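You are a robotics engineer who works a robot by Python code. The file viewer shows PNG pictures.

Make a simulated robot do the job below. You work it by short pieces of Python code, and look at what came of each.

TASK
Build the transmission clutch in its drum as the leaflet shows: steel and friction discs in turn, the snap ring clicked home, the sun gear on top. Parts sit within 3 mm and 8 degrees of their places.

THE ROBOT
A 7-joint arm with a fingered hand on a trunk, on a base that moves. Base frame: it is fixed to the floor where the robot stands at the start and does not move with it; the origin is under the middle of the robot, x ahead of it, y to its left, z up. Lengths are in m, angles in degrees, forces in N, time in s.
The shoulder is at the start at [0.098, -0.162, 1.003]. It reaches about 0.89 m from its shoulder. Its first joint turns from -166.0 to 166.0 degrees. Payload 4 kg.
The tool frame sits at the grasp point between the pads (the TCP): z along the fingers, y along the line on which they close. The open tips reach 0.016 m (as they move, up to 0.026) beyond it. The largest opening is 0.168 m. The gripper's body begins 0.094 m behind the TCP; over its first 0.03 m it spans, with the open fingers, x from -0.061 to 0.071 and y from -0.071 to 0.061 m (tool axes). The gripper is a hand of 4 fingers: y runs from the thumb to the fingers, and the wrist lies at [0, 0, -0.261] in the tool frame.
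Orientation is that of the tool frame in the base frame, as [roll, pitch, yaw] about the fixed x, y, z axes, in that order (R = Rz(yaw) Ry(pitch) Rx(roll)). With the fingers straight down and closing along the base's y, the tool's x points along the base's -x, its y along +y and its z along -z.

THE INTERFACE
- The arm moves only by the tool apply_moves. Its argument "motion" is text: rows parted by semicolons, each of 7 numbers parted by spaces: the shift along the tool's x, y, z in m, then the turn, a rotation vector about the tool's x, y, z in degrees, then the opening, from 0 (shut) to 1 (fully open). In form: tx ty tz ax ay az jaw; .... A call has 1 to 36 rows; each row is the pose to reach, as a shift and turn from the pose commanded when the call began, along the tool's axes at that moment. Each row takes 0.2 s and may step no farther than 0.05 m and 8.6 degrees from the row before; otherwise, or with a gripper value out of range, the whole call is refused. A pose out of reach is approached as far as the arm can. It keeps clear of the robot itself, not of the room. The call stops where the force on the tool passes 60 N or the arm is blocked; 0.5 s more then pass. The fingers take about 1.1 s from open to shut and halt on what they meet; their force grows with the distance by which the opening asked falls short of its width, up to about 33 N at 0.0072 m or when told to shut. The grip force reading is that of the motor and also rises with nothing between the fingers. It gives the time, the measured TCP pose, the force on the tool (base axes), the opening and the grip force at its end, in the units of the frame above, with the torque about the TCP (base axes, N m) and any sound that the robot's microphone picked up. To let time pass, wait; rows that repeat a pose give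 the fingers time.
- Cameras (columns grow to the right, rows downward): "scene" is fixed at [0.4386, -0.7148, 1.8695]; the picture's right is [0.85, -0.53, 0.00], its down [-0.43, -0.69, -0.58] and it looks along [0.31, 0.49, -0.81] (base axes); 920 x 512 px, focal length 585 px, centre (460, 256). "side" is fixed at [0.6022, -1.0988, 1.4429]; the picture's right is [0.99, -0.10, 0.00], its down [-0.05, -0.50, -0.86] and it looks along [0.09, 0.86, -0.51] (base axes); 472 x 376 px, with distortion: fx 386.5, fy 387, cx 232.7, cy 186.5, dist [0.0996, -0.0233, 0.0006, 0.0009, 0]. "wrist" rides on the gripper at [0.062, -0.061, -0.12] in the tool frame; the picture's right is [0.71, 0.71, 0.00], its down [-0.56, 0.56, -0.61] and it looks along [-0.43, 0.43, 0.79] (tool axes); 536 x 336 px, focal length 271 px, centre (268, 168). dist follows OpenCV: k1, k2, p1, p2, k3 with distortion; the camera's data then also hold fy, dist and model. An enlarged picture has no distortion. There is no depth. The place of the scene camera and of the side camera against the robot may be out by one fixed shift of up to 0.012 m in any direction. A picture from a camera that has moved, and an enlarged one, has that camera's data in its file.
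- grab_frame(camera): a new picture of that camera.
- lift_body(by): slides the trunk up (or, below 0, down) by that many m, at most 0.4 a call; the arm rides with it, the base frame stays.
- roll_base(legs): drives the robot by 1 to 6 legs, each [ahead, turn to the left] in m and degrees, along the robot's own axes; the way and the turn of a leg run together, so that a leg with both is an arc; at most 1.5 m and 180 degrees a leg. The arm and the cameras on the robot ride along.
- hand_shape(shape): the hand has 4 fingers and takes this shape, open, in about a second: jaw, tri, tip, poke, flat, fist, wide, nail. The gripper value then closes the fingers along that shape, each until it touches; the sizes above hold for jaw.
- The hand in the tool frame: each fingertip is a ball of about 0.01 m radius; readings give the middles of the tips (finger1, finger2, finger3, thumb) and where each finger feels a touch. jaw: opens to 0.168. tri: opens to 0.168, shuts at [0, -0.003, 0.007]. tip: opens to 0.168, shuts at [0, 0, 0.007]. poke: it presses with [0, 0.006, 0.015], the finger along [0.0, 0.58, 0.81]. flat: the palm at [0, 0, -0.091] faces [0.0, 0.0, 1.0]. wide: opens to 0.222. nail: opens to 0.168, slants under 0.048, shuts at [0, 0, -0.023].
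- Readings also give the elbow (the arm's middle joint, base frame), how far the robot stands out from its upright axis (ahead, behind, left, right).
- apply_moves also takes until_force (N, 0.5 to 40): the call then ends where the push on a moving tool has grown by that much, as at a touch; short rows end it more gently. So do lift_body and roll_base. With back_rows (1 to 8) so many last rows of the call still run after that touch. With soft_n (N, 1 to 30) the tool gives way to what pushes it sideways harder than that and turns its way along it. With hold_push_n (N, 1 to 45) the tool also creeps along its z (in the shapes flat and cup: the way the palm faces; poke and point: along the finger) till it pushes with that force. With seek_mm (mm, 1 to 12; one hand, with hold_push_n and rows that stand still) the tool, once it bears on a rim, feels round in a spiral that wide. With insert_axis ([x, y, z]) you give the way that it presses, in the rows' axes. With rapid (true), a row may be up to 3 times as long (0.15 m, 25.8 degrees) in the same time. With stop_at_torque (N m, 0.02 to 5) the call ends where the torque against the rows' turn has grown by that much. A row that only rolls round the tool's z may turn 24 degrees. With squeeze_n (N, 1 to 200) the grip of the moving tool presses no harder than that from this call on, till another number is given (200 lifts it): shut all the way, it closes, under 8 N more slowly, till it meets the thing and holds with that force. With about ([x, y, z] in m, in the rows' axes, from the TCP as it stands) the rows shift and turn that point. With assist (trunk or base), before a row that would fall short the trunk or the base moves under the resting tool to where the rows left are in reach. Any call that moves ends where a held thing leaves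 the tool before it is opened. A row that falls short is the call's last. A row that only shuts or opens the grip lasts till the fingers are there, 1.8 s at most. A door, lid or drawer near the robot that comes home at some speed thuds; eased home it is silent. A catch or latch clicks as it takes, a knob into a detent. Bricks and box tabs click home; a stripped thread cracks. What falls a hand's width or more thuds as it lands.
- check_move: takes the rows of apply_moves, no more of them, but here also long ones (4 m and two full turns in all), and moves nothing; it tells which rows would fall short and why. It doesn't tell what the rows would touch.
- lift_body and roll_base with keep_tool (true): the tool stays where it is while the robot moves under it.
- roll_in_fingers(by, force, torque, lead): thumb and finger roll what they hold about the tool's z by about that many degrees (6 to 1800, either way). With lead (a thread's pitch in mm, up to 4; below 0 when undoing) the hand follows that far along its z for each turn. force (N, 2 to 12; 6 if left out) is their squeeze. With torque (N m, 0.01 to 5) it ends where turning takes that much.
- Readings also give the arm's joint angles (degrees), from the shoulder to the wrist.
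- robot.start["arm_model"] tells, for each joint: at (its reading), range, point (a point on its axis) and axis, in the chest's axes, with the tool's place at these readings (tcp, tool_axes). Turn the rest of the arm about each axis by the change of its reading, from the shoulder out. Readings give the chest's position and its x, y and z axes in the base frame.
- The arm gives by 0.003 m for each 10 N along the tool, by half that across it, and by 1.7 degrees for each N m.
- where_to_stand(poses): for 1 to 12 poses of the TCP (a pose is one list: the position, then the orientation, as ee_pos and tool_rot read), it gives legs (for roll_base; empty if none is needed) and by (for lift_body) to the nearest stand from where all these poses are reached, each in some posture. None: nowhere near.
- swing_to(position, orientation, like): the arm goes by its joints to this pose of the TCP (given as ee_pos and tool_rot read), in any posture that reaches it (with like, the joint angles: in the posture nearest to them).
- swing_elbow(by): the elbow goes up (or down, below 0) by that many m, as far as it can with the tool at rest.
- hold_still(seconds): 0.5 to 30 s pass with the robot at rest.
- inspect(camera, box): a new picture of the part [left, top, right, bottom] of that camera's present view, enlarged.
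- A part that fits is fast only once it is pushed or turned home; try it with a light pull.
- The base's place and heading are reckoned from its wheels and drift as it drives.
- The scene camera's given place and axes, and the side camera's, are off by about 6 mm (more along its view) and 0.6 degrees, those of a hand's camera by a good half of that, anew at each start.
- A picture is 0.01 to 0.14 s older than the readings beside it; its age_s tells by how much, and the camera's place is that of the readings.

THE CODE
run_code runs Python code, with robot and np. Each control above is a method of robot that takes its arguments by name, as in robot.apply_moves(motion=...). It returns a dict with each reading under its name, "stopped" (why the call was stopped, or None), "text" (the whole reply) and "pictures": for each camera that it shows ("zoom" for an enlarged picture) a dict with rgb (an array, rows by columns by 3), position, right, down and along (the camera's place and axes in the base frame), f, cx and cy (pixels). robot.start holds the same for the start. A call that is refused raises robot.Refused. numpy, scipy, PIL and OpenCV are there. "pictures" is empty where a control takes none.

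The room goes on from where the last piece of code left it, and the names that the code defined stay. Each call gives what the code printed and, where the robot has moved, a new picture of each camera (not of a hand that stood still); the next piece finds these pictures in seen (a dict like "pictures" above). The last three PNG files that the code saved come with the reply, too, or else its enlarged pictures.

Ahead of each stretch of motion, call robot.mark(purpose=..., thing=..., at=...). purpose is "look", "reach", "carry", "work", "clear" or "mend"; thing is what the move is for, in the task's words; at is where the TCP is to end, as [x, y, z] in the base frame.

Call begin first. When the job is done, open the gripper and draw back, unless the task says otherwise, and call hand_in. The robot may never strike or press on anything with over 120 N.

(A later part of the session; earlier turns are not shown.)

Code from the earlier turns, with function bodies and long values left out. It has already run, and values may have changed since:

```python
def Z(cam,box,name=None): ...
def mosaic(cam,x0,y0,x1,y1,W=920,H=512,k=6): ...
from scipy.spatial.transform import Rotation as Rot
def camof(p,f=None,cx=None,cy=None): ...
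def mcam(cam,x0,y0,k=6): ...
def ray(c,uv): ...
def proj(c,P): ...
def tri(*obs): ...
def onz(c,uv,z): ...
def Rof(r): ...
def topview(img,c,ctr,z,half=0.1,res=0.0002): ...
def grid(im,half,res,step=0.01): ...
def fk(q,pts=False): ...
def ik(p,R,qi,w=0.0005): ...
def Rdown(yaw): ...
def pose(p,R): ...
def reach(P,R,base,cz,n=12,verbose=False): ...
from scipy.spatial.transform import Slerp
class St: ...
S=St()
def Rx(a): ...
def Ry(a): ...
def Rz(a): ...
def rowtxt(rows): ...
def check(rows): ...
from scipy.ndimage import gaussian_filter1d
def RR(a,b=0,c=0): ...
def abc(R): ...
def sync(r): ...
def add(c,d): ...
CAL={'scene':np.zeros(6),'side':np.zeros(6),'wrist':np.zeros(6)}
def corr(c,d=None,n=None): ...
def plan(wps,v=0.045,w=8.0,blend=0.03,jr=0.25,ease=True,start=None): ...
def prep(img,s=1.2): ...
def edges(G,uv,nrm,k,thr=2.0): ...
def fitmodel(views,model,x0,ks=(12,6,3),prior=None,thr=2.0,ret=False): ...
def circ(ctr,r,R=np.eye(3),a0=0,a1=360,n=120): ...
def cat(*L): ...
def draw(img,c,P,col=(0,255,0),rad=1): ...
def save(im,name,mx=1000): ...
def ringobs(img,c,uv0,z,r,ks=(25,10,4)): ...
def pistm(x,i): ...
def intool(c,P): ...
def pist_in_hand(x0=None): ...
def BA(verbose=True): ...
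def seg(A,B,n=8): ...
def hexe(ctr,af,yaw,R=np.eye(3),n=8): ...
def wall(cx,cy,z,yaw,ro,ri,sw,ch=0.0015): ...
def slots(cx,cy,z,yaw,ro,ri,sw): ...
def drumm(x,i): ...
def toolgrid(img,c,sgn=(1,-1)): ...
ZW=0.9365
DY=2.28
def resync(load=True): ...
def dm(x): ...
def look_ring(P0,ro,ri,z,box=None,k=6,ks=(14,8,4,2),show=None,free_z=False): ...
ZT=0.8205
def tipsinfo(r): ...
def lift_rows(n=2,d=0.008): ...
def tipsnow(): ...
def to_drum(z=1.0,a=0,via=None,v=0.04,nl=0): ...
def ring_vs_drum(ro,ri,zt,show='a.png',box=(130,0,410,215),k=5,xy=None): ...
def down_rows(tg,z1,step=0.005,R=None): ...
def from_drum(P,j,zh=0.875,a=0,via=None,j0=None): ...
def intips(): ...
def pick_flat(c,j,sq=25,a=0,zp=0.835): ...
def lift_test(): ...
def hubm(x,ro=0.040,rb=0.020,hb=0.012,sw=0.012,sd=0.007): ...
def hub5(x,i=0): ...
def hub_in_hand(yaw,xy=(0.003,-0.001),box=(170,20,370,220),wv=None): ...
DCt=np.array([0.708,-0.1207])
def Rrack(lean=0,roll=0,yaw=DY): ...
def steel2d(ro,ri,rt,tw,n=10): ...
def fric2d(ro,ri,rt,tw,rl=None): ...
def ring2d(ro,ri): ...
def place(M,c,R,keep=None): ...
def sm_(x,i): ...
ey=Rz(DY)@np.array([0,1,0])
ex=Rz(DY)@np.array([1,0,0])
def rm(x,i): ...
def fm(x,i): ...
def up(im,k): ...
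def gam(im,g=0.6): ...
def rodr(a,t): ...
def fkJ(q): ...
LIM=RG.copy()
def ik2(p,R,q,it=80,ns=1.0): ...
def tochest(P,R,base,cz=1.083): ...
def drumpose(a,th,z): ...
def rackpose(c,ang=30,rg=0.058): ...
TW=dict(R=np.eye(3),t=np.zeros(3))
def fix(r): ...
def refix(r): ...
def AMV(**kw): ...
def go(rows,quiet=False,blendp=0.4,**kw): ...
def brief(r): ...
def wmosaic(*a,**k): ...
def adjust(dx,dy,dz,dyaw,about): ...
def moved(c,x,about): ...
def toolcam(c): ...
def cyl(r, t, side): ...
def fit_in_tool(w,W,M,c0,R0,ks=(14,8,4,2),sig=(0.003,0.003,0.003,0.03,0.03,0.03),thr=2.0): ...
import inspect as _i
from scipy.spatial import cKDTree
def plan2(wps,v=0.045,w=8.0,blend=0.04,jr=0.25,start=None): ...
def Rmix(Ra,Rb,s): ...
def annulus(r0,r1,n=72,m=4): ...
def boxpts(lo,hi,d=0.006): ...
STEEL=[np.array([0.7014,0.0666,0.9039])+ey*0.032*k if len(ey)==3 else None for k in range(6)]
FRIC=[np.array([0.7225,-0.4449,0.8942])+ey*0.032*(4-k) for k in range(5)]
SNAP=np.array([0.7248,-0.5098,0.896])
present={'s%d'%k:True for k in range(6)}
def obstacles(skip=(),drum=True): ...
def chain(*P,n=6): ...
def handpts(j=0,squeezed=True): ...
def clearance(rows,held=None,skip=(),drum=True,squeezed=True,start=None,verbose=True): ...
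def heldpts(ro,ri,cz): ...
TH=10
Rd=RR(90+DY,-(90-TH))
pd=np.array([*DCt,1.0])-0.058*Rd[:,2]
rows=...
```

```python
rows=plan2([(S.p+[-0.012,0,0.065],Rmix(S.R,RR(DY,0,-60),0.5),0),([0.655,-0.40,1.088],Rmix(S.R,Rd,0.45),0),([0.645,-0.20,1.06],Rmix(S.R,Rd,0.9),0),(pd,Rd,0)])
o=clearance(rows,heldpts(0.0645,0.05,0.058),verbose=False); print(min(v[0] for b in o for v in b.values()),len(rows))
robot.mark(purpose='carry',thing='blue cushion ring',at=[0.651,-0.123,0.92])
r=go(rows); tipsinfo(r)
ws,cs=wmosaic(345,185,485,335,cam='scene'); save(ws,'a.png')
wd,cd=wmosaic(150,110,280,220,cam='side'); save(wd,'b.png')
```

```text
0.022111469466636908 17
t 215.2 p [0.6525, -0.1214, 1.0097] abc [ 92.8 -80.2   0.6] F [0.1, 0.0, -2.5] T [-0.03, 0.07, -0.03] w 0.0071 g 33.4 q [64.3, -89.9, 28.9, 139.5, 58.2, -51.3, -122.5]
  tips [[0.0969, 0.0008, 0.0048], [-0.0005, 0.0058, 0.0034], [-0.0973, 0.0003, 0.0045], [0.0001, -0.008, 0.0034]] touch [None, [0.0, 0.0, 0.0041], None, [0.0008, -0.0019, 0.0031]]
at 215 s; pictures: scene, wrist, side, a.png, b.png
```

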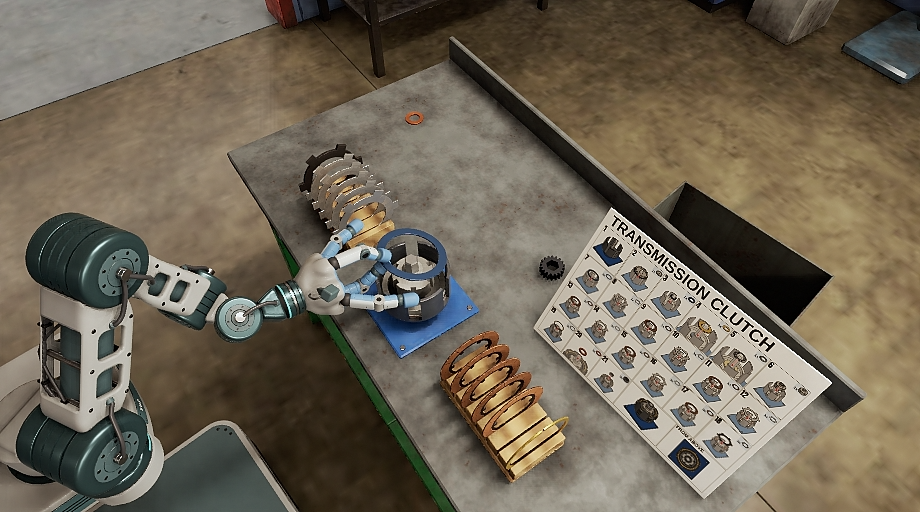

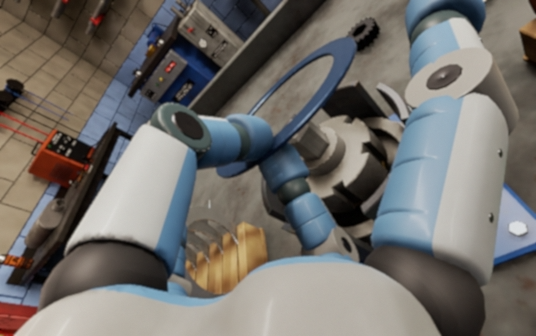

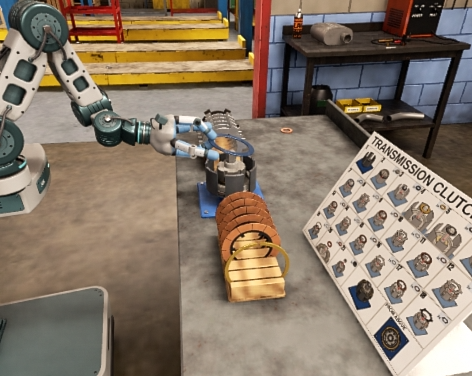

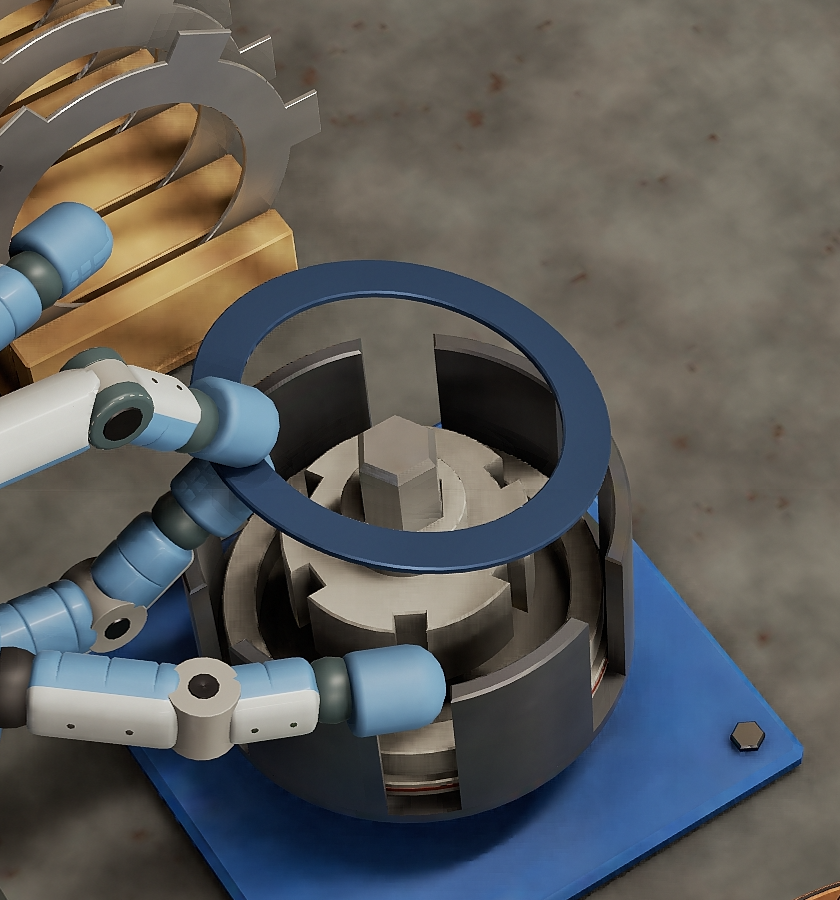

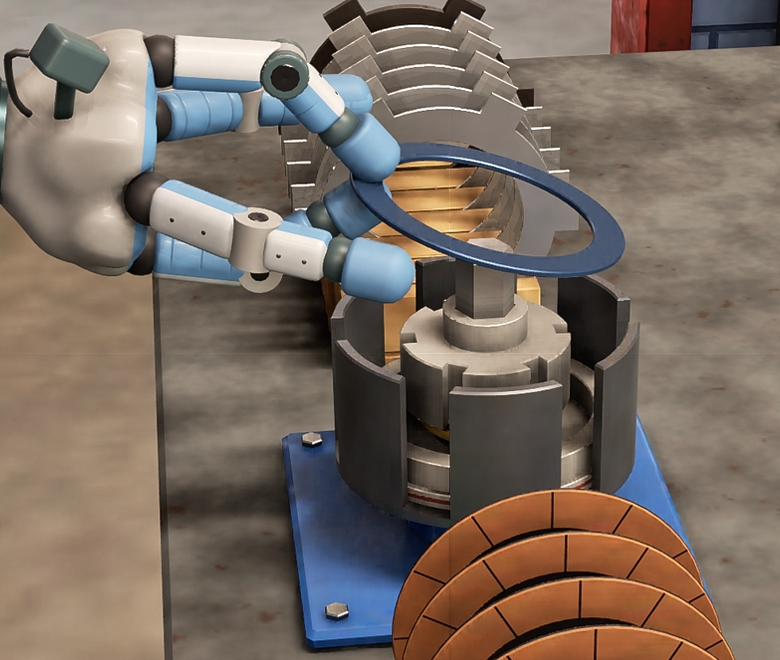

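```python
def views3():
    ws,cs=wmosaic(355,205,475,335,cam='scene'); wd,cd=wmosaic(185,120,275,215,cam='side'); ww,cw=wmosaic(200,10,420,240,k=3)
    return [(ws,corr(cs)),(wd,corr(cd)),(ww,corr(cw))]
V=views3()
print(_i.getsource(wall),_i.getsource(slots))
# drum fit per camera (relative reference)
DR=[]
for w,c in V[:2]:
    x0=np.array([0.709,-0.1225,0.939])
    x=fitmodel([(prep(w),c)],lambda x,i:dm(x),x0,ks=(8,4,2),prior=lambda x:(x-x0)/0.002); DR.append(x)
Rt=Rof(S.r); pt=np.array(S.r['ee_pos'])
Rdisc0=Rz(DY)@Ry(15)
def ringm(x,ro=0.0645,ri=0.05):
    R=Rz(DY)@Ry(x[3])@Rx(x[4]); return place(ring2d(ro,ri),x[:3],R,keep=lambda P:P[:,0]>-0.045)
x0=np.array([0.708,-0.122,0.999,15,0])
x=fitmodel([(prep(w),c) for w,c in V[:2]],lambda x,i:ringm(x),x0,ks=(20,12,6,3))
x3=fitmodel([(prep(w),c) for w,c in V],lambda x,i:ringm(x),x,ks=(8,6,3))
for i,(w,c) in enumerate(V):
    im=draw(w,c,ringm(x)[0]); im=draw(im,c,dm(DR[min(i,1)])[0],(255,0,0)); save(im,'v%d.png'%i)
print(Rt.T@(x[:3]-pt))
```

```text
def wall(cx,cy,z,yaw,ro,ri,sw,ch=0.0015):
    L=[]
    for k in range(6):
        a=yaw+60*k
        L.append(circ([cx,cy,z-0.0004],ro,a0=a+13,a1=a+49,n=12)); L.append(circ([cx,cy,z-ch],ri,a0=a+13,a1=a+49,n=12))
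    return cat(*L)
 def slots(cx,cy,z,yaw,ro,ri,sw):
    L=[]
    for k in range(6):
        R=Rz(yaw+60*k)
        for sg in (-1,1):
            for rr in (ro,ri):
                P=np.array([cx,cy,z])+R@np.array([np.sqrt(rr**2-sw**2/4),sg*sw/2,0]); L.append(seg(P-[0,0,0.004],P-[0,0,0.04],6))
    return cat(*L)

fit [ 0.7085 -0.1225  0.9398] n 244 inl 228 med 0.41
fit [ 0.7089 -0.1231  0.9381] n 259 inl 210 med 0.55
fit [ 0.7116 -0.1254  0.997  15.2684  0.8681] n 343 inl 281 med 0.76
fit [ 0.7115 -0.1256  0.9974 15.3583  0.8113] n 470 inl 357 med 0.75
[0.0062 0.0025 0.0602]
at 215 s; pictures: v0.png, v1.png, v2.png
```

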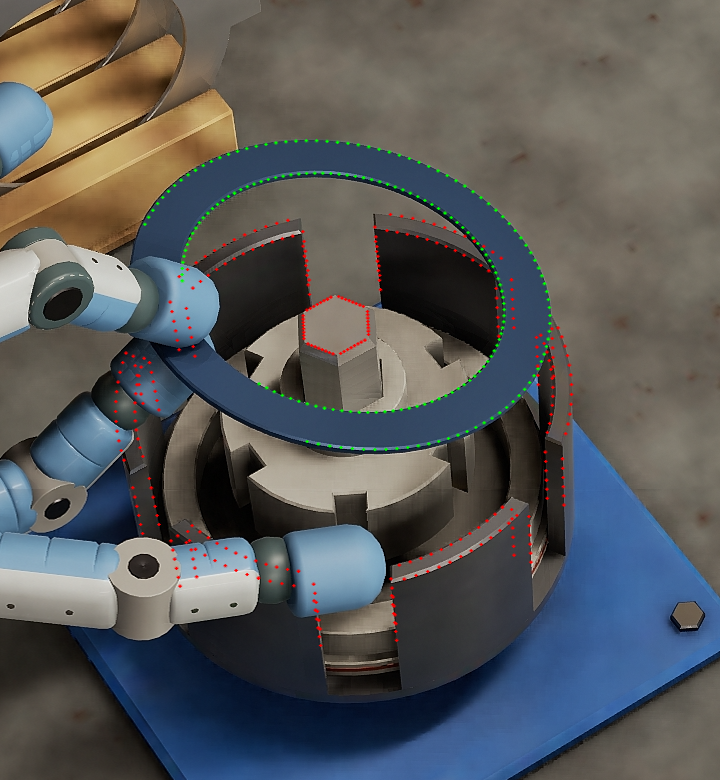

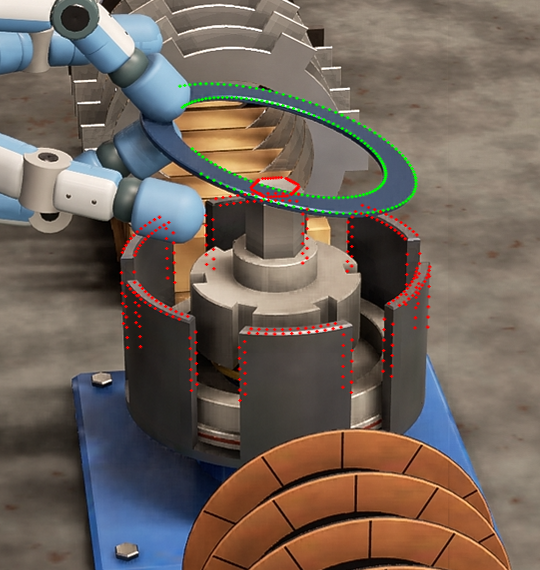

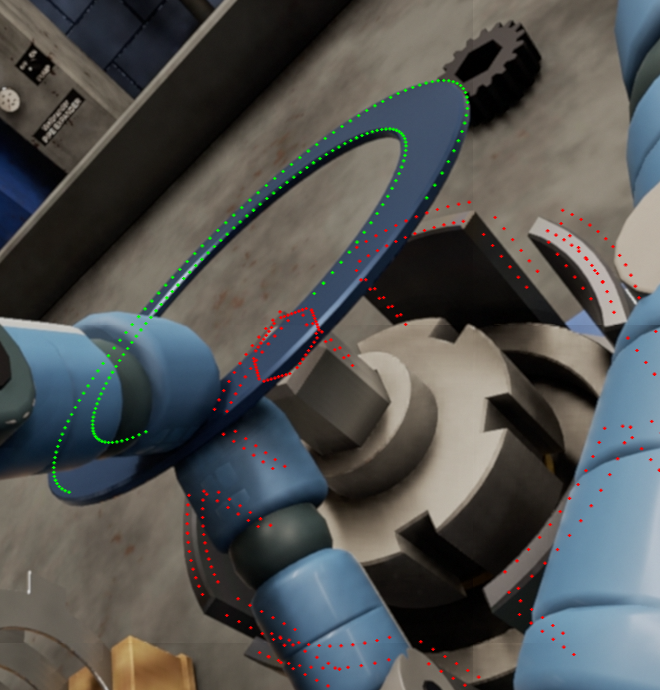

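```python
w,c=V[2]
x0=np.array([0.708,-0.1207,0.9365])
def dmw(x):
    return cat(dm(x),hubm([x[0],x[1],x[2]+0.0061,2.55],hb=0.014,sw=0.0106))
xd=fitmodel([(prep(w),c)],lambda x,i:dmw(x),x0,ks=(10,6,3),prior=lambda x:(x-x0)/0.002)
xr=fitmodel([(prep(w),c)],lambda y,i:ringm(y),x,ks=(8,6,3),prior=lambda y:(y-x)/np.array([.003,.003,.003,1,1]))
im=draw(w,c,ringm(xr)[0]); im=draw(im,c,dmw(xd)[0],(255,0,0)); save(im,'v2.png')
print(xr[:3]-xd, x[:3]-np.mean(DR,0))
ww,cw=wmosaic(250,120,370,260,k=6); save(ww,'a.png')
```

```text
fit [ 0.7084 -0.1199  0.9378] n 300 inl 219 med 0.59
fit [ 0.7086 -0.125   0.9989 15.5116  0.2061] n 144 inl 120 med 0.61
[ 0.0002 -0.005   0.0611] [ 0.0029 -0.0026  0.0581]
at 215 s; pictures: v2.png, a.png
```

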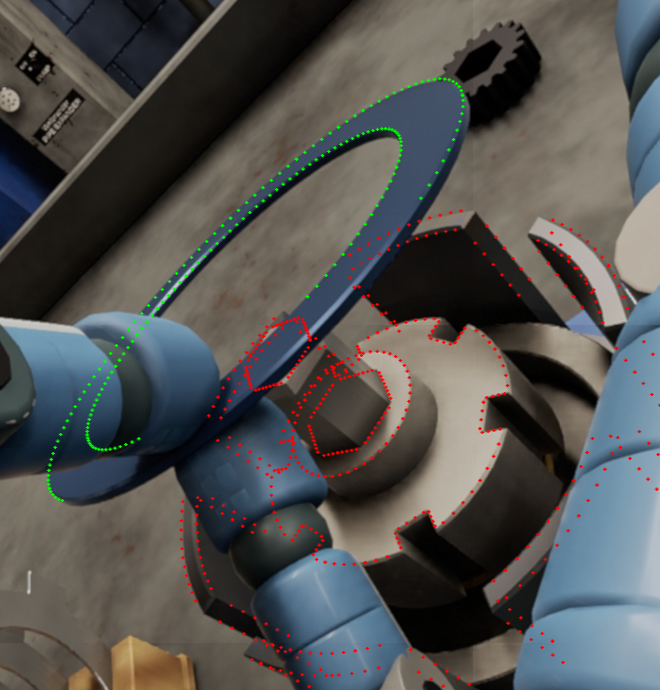

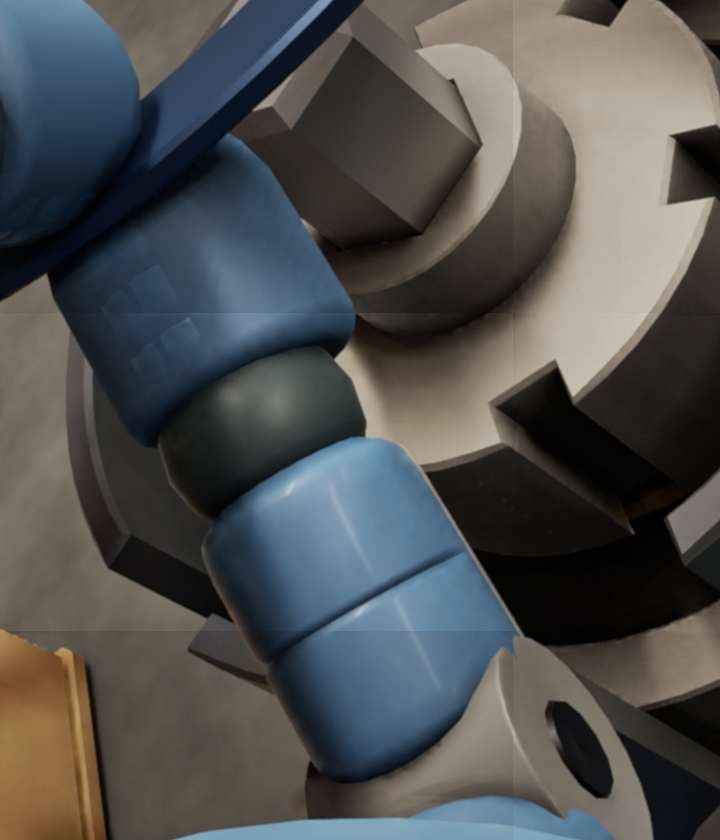

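```python
R1=RR(95.8,-80)
rows=plan2([(np.array([0.6493,-0.1222,0.977]),R1,0)],v=0.015)
r=go(rows); tipsinfo(r)
DRm=np.mean(DR,0)
def meas(x0,model,show=True,ks=(12,6,3)):
    ws,cs=wmosaic(355,205,475,335,cam='scene'); wd,cd=wmosaic(185,120,275,215,cam='side')
    V=[(ws,corr(cs)),(wd,corr(cd))]
    # shift each camera so that the drum lands on its place in the reading frame
    for (w,c),d in zip(V,DR): c['pos']=c['pos']+(DREF-d)
    x=fitmodel([(prep(w),c) for w,c in V],lambda x,i:model(x),x0,ks=ks)
    if show:
        ims=[draw(w,c,model(x)[0]) for w,c in V]; save(ims[0],'v0.png'); save(ims[1],'v1.png')
    return x,V
DREF=np.array([0.7082,-0.1204,0.9365])
x,V=meas([0.708,-0.1204,0.962,15,0],ringm); print(x[:3]-DREF)
```

```text
t 216.5 p [0.6478, -0.1226, 0.9766] abc [ 95.  -80.1  -0.6] F [-0.2, 0.8, -0.8] T [0.03, 0.06, 0.02] w 0.0071 g 33.3 q [68.0, -90.4, 35.2, 137.6, 56.7, -59.0, -122.5]
  tips [[0.0969, 0.0008, 0.0048], [-0.0005, 0.0058, 0.0034], [-0.0973, 0.0003, 0.0045], [0.0001, -0.008, 0.0034]] touch [None, [-0.0005, 0.0007, 0.0047], None, [0.0007, -0.0022, 0.003]]
fit [ 0.7075 -0.1218  0.9625 16.0147  0.091 ] n 357 inl 305 med 0.53
[-0.0007 -0.0014  0.026 ]
at 217 s; pictures: scene, wrist, side, v0.png, v1.png
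```

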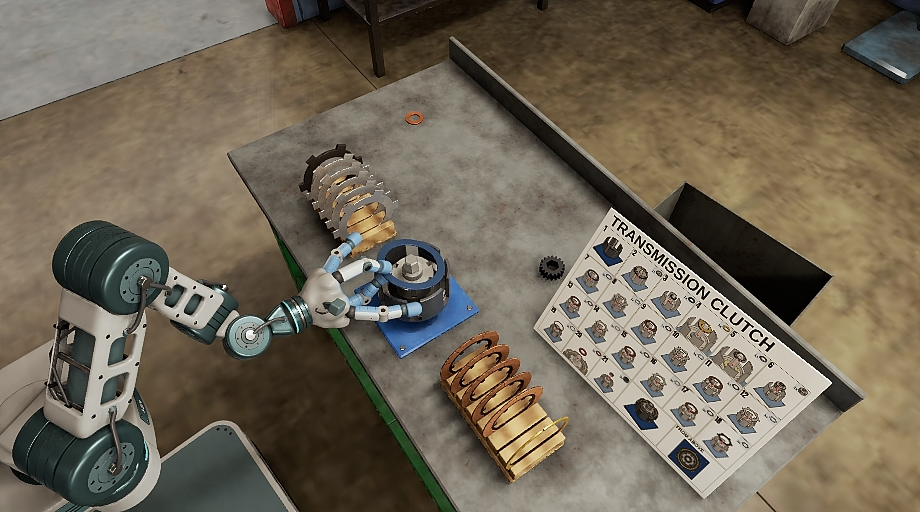

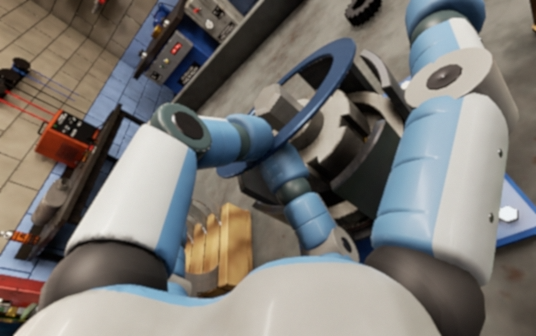

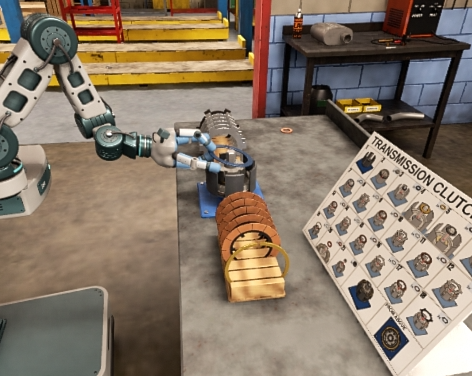

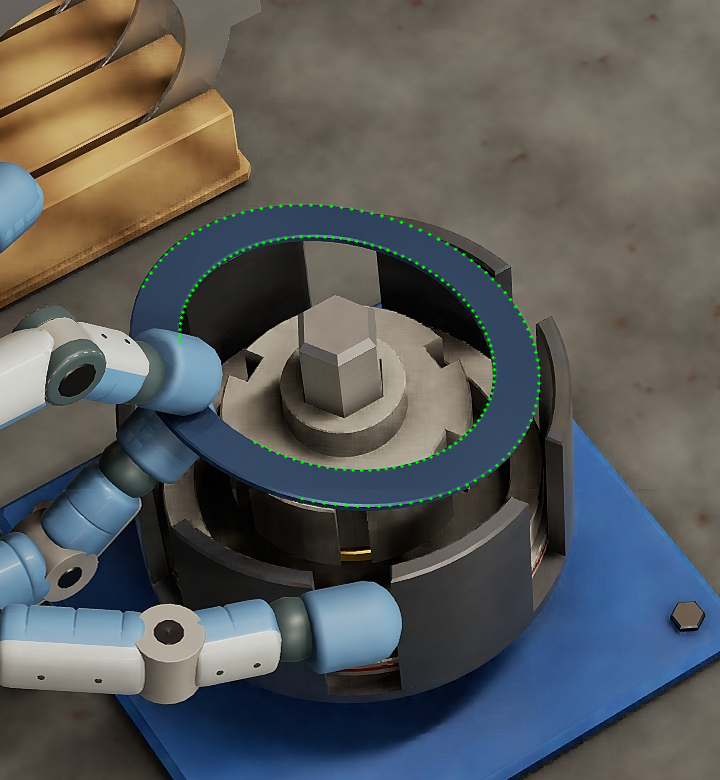

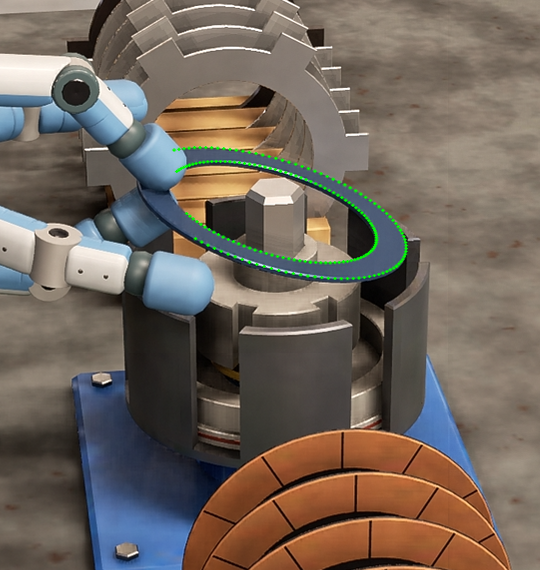

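```python
print(S.p,abc(S.R))
tg=S.p[:2]+[0.0006,0.0006]
robot.mark(purpose='carry',thing='blue cushion ring',at=[*tg,0.925])
r=go(down_rows(tg,0.9245,0.005,R=Rz(0.5)@S.R),until_force=3); tipsinfo(r); print(r['stopped'])
x,V=meas([0.708,-0.1204,r['ee_pos'][2]-0.014,15,0],ringm,ks=(8,4,3)); print(x[:3]-DREF)
```

```text
[ 0.6487 -0.1224  0.9769] [ 95.5695 -80.03    -0.1731]
t 219.1 p [0.6513, -0.1223, 0.9242] abc [ 97.4 -80.3   1.2] F [0.7, 0.0, -0.8] T [0.02, 0.02, -0.02] w 0.0071 g 33.0 q [77.5, -99.8, 51.0, 125.7, 62.6, -61.7, -116.1]
  tips [[0.0969, 0.0008, 0.0048], [-0.0005, 0.0058, 0.0034], [-0.0973, 0.0003, 0.0045], [0.0001, -0.008, 0.0034]] touch [None, [0.0002, 0.0009, 0.004], None, [0.0, -0.0022, 0.0029]]
None
fit [ 0.7096 -0.1205  0.9107 15.1821 -0.1789] n 246 inl 203 med 0.5
[ 0.0014 -0.0001 -0.0258]
at 219 s; pictures: scene, wrist, side, v0.png, v1.png
```

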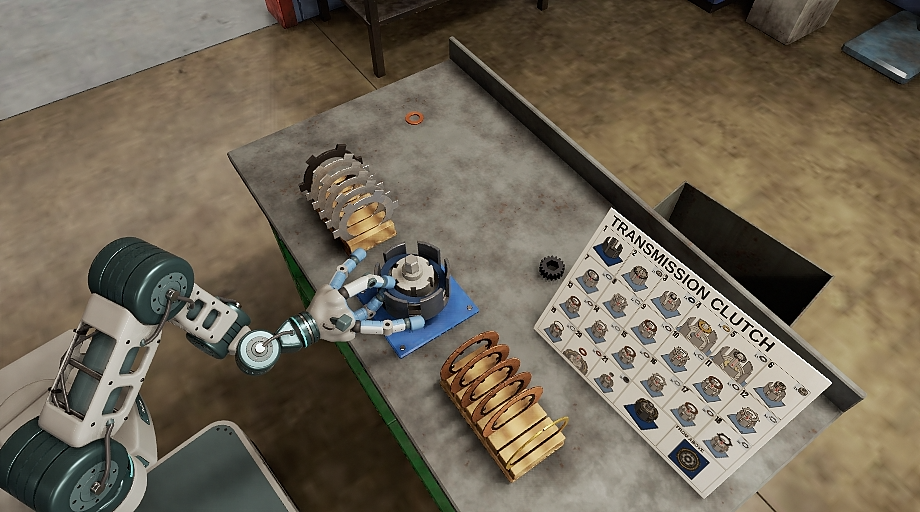

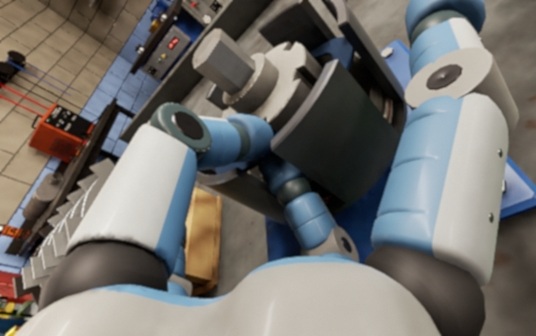

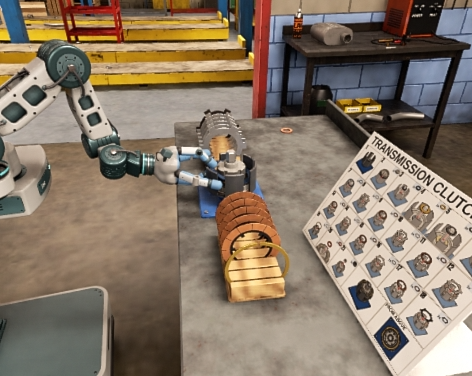

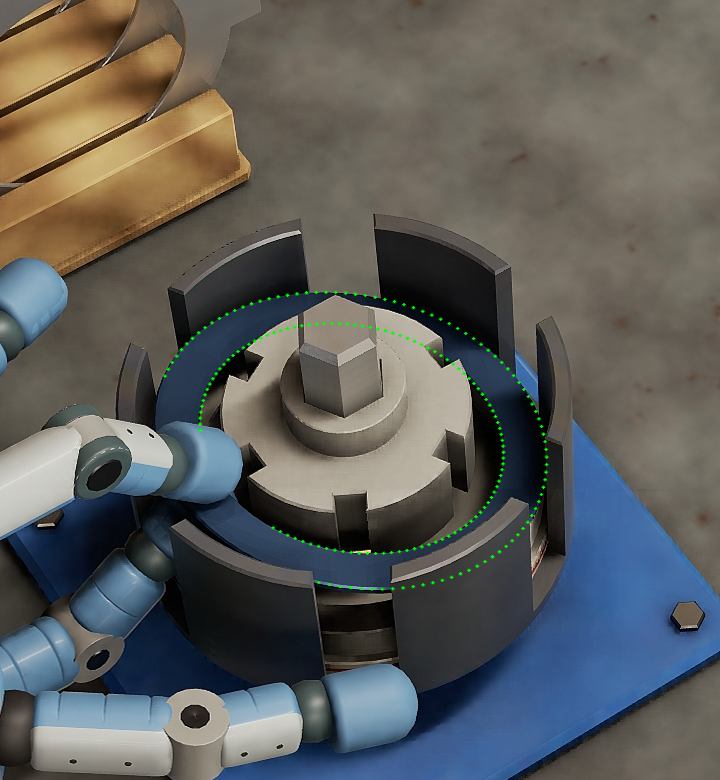

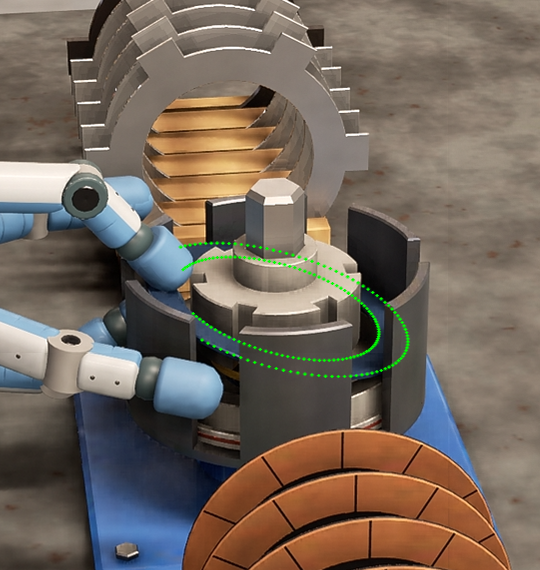

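```python
p=S.p.copy(); R=S.R.copy()
robot.mark(purpose='clear',thing='blue cushion ring',at=list(p-0.042*ex+[0,0,0.004]))
rows=[(p+[0,0,0.001],R,0.05),(p-0.003*ex+[0,0,0.002],R,0.05),(p-0.009*ex+[0,0,0.002],R,0.05),(p-0.017*ex+[0,0,0.002],R,0.05),(p-0.028*ex+[0,0,0.003],R,0.05),(p-0.042*ex+[0,0,0.004],R,0.05)]
r=go(rows); tipsinfo(r); print(r['stopped'])
x,V=meas([0.708,-0.1204,0.895,0,0],ringm,ks=(8,4,3)); print(x[:3]-DREF)
```

```text
t 220.8 p [0.6076, -0.124, 0.9268] abc [ 97.4 -80.3   1.2] F [0.5, -0.1, 0.1] T [-0.02, -0.02, 0.02] w 0.0084 g 0.0 q [89.6, -114.9, 51.5, 127.2, 68.3, -59.8, -109.8]
  tips [[0.1157, 0.0004, -0.0061], [-0.0001, 0.0119, 0.0057], [-0.1172, 0.0007, -0.0068], [-0.0001, -0.0121, 0.0061]] touch None
None
fit [ 0.7076 -0.1204  0.8946  0.3657  0.6815] n 225 inl 166 med 0.55
[-0.0006 -0.     -0.0419]
at 221 s; pictures: scene, wrist, side, v0.png, v1.png
```

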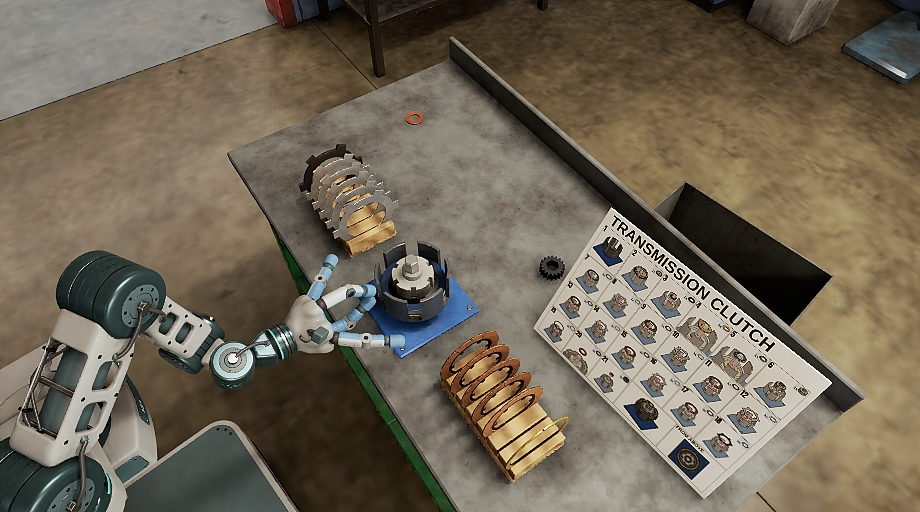

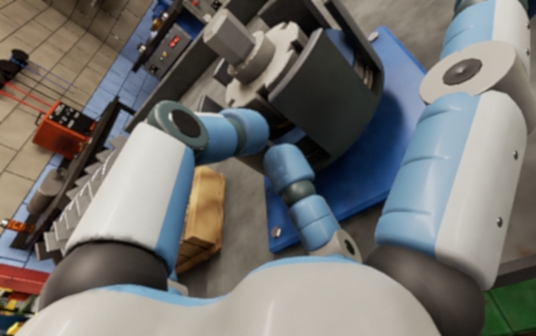

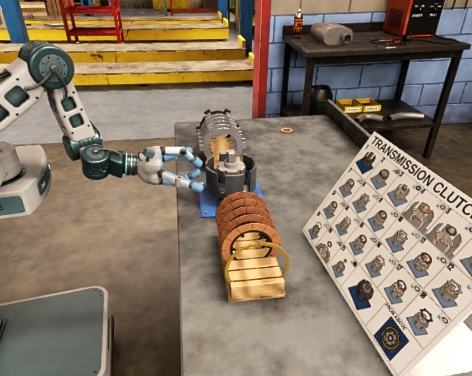

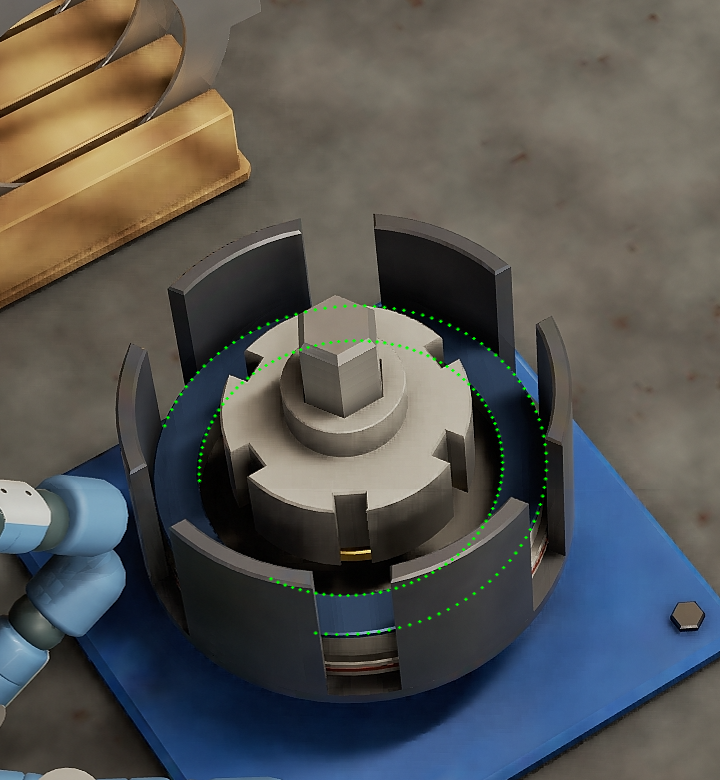

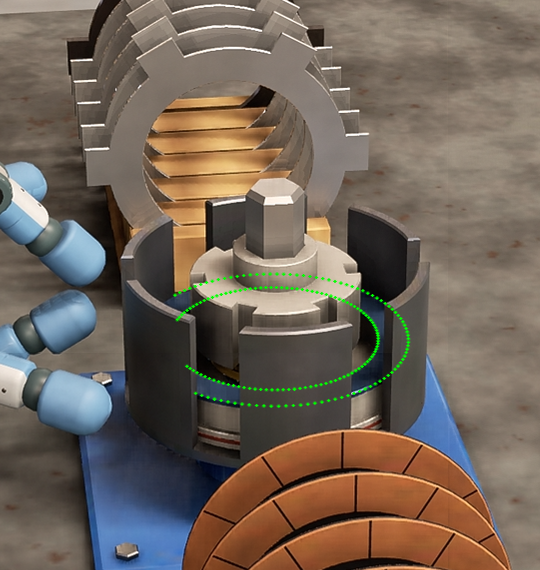

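```python
def fixedviews(bs,bd):
    ws,cs=wmosaic(*bs,cam='scene'); wd,cd=wmosaic(*bd,cam='side')
    V=[(ws,corr(cs)),(wd,corr(cd))]
    for (w,c),d in zip(V,DR): c['pos']=c['pos']+(DREF-d)
    return V
MS=steel2d(0.066,0.047,0.078,0.022)
def rackm(M,keepz=-0.03):
    def m(x): return place(M,x[:3],Rrack(x[3],x[4],DY+x[5]),keep=lambda P:P[:,1]>keepz)
    return m
V=fixedviews((290,135,410,265),(185,100,270,185))
m=rackm(MS)
x0=np.r_[STEEL[0]+[0,0.002,-0.003],0,0,0]
xs=fitmodel([(prep(w),c) for w,c in V],lambda x,i:m(x),x0,ks=(10,6,3),prior=lambda x:(x-x0)/np.array([.005,.005,.005,3,3,1]))
for i,(w,c) in enumerate(V): save(draw(w,c,m(xs)[0]),'v%d.png'%i)
print(Rrack()[:,0],Rrack()[:,1],Rrack()[:,2])
```

```text
fit [ 0.7004  0.0666  0.9036  1.4548  0.0132 -0.164 ] n 280 inl 260 med 0.55
[0.9992 0.0398 0.    ] [-0.  0.  1.] [ 0.0398 -0.9992  0.    ]
at 221 s; pictures: v0.png, v1.png
```

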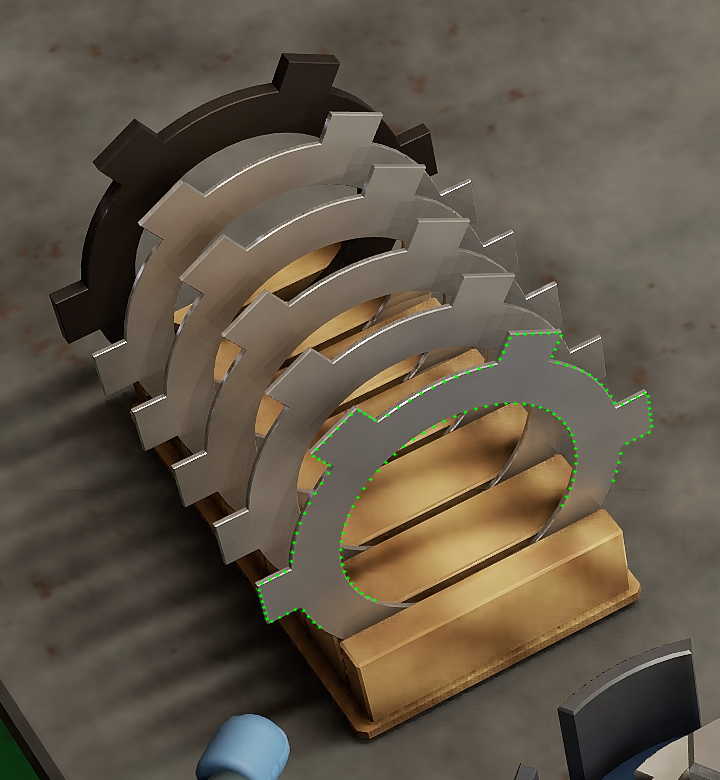

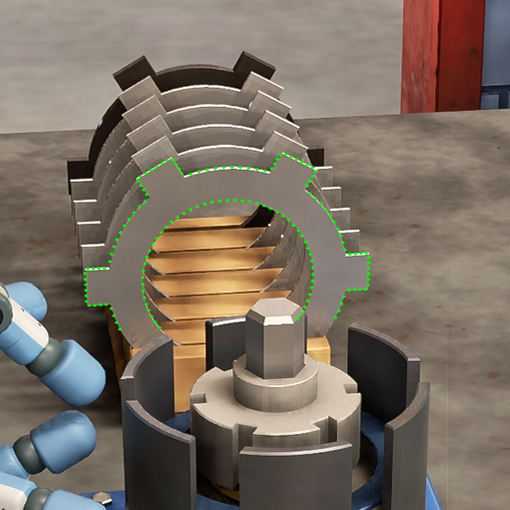

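```python
def grasp_pose(x,t,rg,dy=0.0):
    Rd_=Rrack(x[3],x[4],DY+x[5]); u=Rd_@[np.cos(np.radians(120)),np.sin(np.radians(120)),0]; n=Rd_[:,2]
    P=x[:3]+rg*u-n*t/2+ey*dy
    R=np.c_[np.cross(-n,-u),-n,-u]
    return P,R,u
P,Rs,u=grasp_pose(xs,0.002,0.075,-0.0005); print(P,abc(Rs))
pre=P+0.024*u
rows=plan2([([0.598,-0.10,0.975],Rmix(S.R,Rs,0.22),0.05),([0.62,0.02,1.025],Rmix(S.R,Rs,0.78),0.05),(P+0.05*u,Rs,0.05),(pre,Rs,0.05)])
o=clearance(rows,squeezed=False); print(check(rows))
```

```text
[0.6629 0.0641 0.9685] [  2.116    1.4548 -30.0132]
0 [ 0.607 -0.121  0.933] pinch:9(drum)
1 [ 0.604 -0.115  0.945] pinch:14(drum)
2 [ 0.601 -0.107  0.96 ] pinch:20(drum)
3 [ 0.599 -0.098  0.974] pinch:28(drum)
4 [ 0.601 -0.084  0.982] pinch:37(drum)
5 [ 0.604 -0.069  0.988] 
6 [ 0.607 -0.053  0.994] 
7 [ 0.609 -0.038  1.001] 
8 [ 0.612 -0.022  1.007] 
9 [ 0.615 -0.007  1.014] 
10 [0.618 0.008 1.02 ] 
11 [0.622 0.023 1.023] 
12 [0.627 0.037 1.02 ] 
13 [0.633 0.051 1.015] pinch:36(s0)
14 [0.643 0.061 1.002] pinch:22(s0)
15 [0.651 0.063 0.989] pinch:9(s0)
every row is in reach
fingertips at the last pose, as now bent (base frame): [[0.548, 0.06, 0.937], [0.654, 0.075, 0.986], [0.75, 0.065, 1.056], [0.655, 0.051, 0.985]]
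at 221 s; pictures: scene, wrist, side
```

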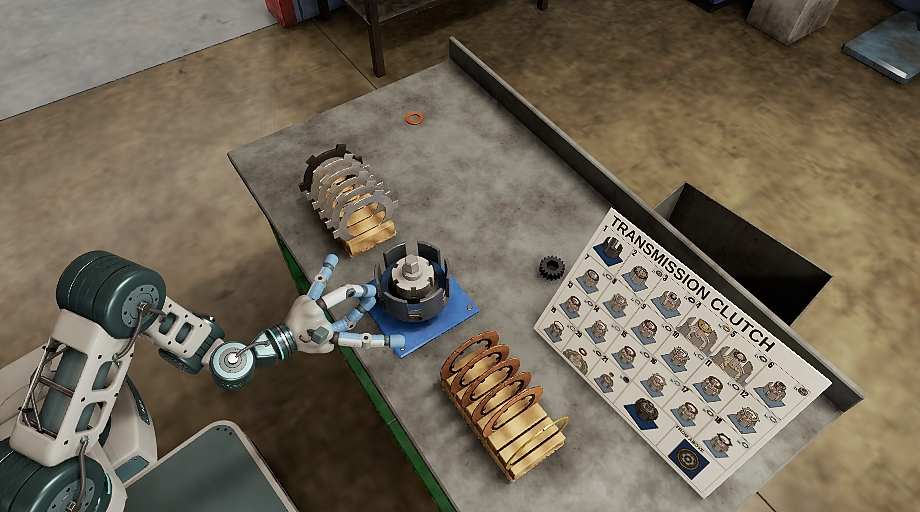

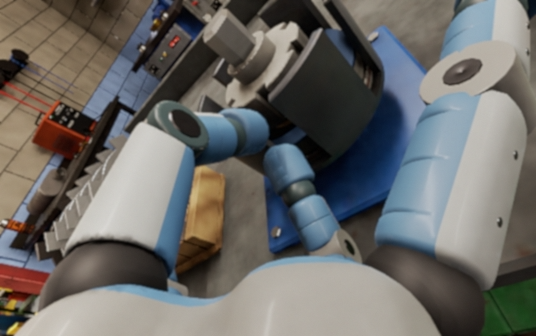

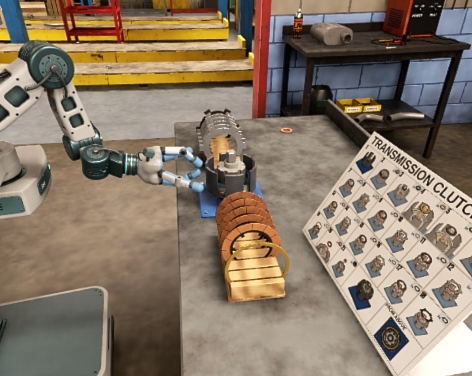

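```python
robot.mark(purpose='reach',thing='steel disc',at=list(P))
r=go(rows); tipsinfo(r)
ww,cw=wmosaic(150,0,420,240,k=3); cwc=corr(cw)
xw=fitmodel([(prep(ww),cwc)],lambda x,i:m(x),xs,ks=(14,8,4,2),prior=lambda x:(x-xs)/np.array([.002,.002,.002,1,.5,.5]))
im=draw(ww,cwc,m(xs)[0],(255,0,0)); save(draw(im,cwc,m(xw)[0]),'v2.png')
Rt=Rof(S.r); pt=np.array(S.r['ee_pos'])
for x_ in (xs,xw): print(Rt.T@(grasp_pose(x_,0.002,0.075)[0]-pt))
V=fixedviews((270,115,410,265),(160,70,270,185)); save(V[0][0],'v0.png'); save(V[1][0],'v1.png')
```

```text
t 224.7 p [0.6505, 0.0622, 0.9898] abc [  2.1   1.5 -30. ] F [0.5, -0.6, -0.3] T [-0.01, 0.02, -0.03] w 0.0083 g 0.0 q [53.8, -84.9, 26.0, 86.0, 22.6, 40.6, -70.2]
  tips [[0.124, -0.0005, -0.0117], [-0.0004, 0.0128, 0.0062], [-0.1242, -0.0001, -0.0125], [-0.0002, -0.0128, 0.0071]] touch None
fit [ 0.7009  0.0659  0.9049  0.6369 -0.5136  1.3365] n 87 inl 75 med 0.6
[-0.0002  0.0014  0.0247]
[-0.0019  0.0006  0.0238]
at 225 s; pictures: scene, wrist, side, v2.png, v0.png, v1.png
```

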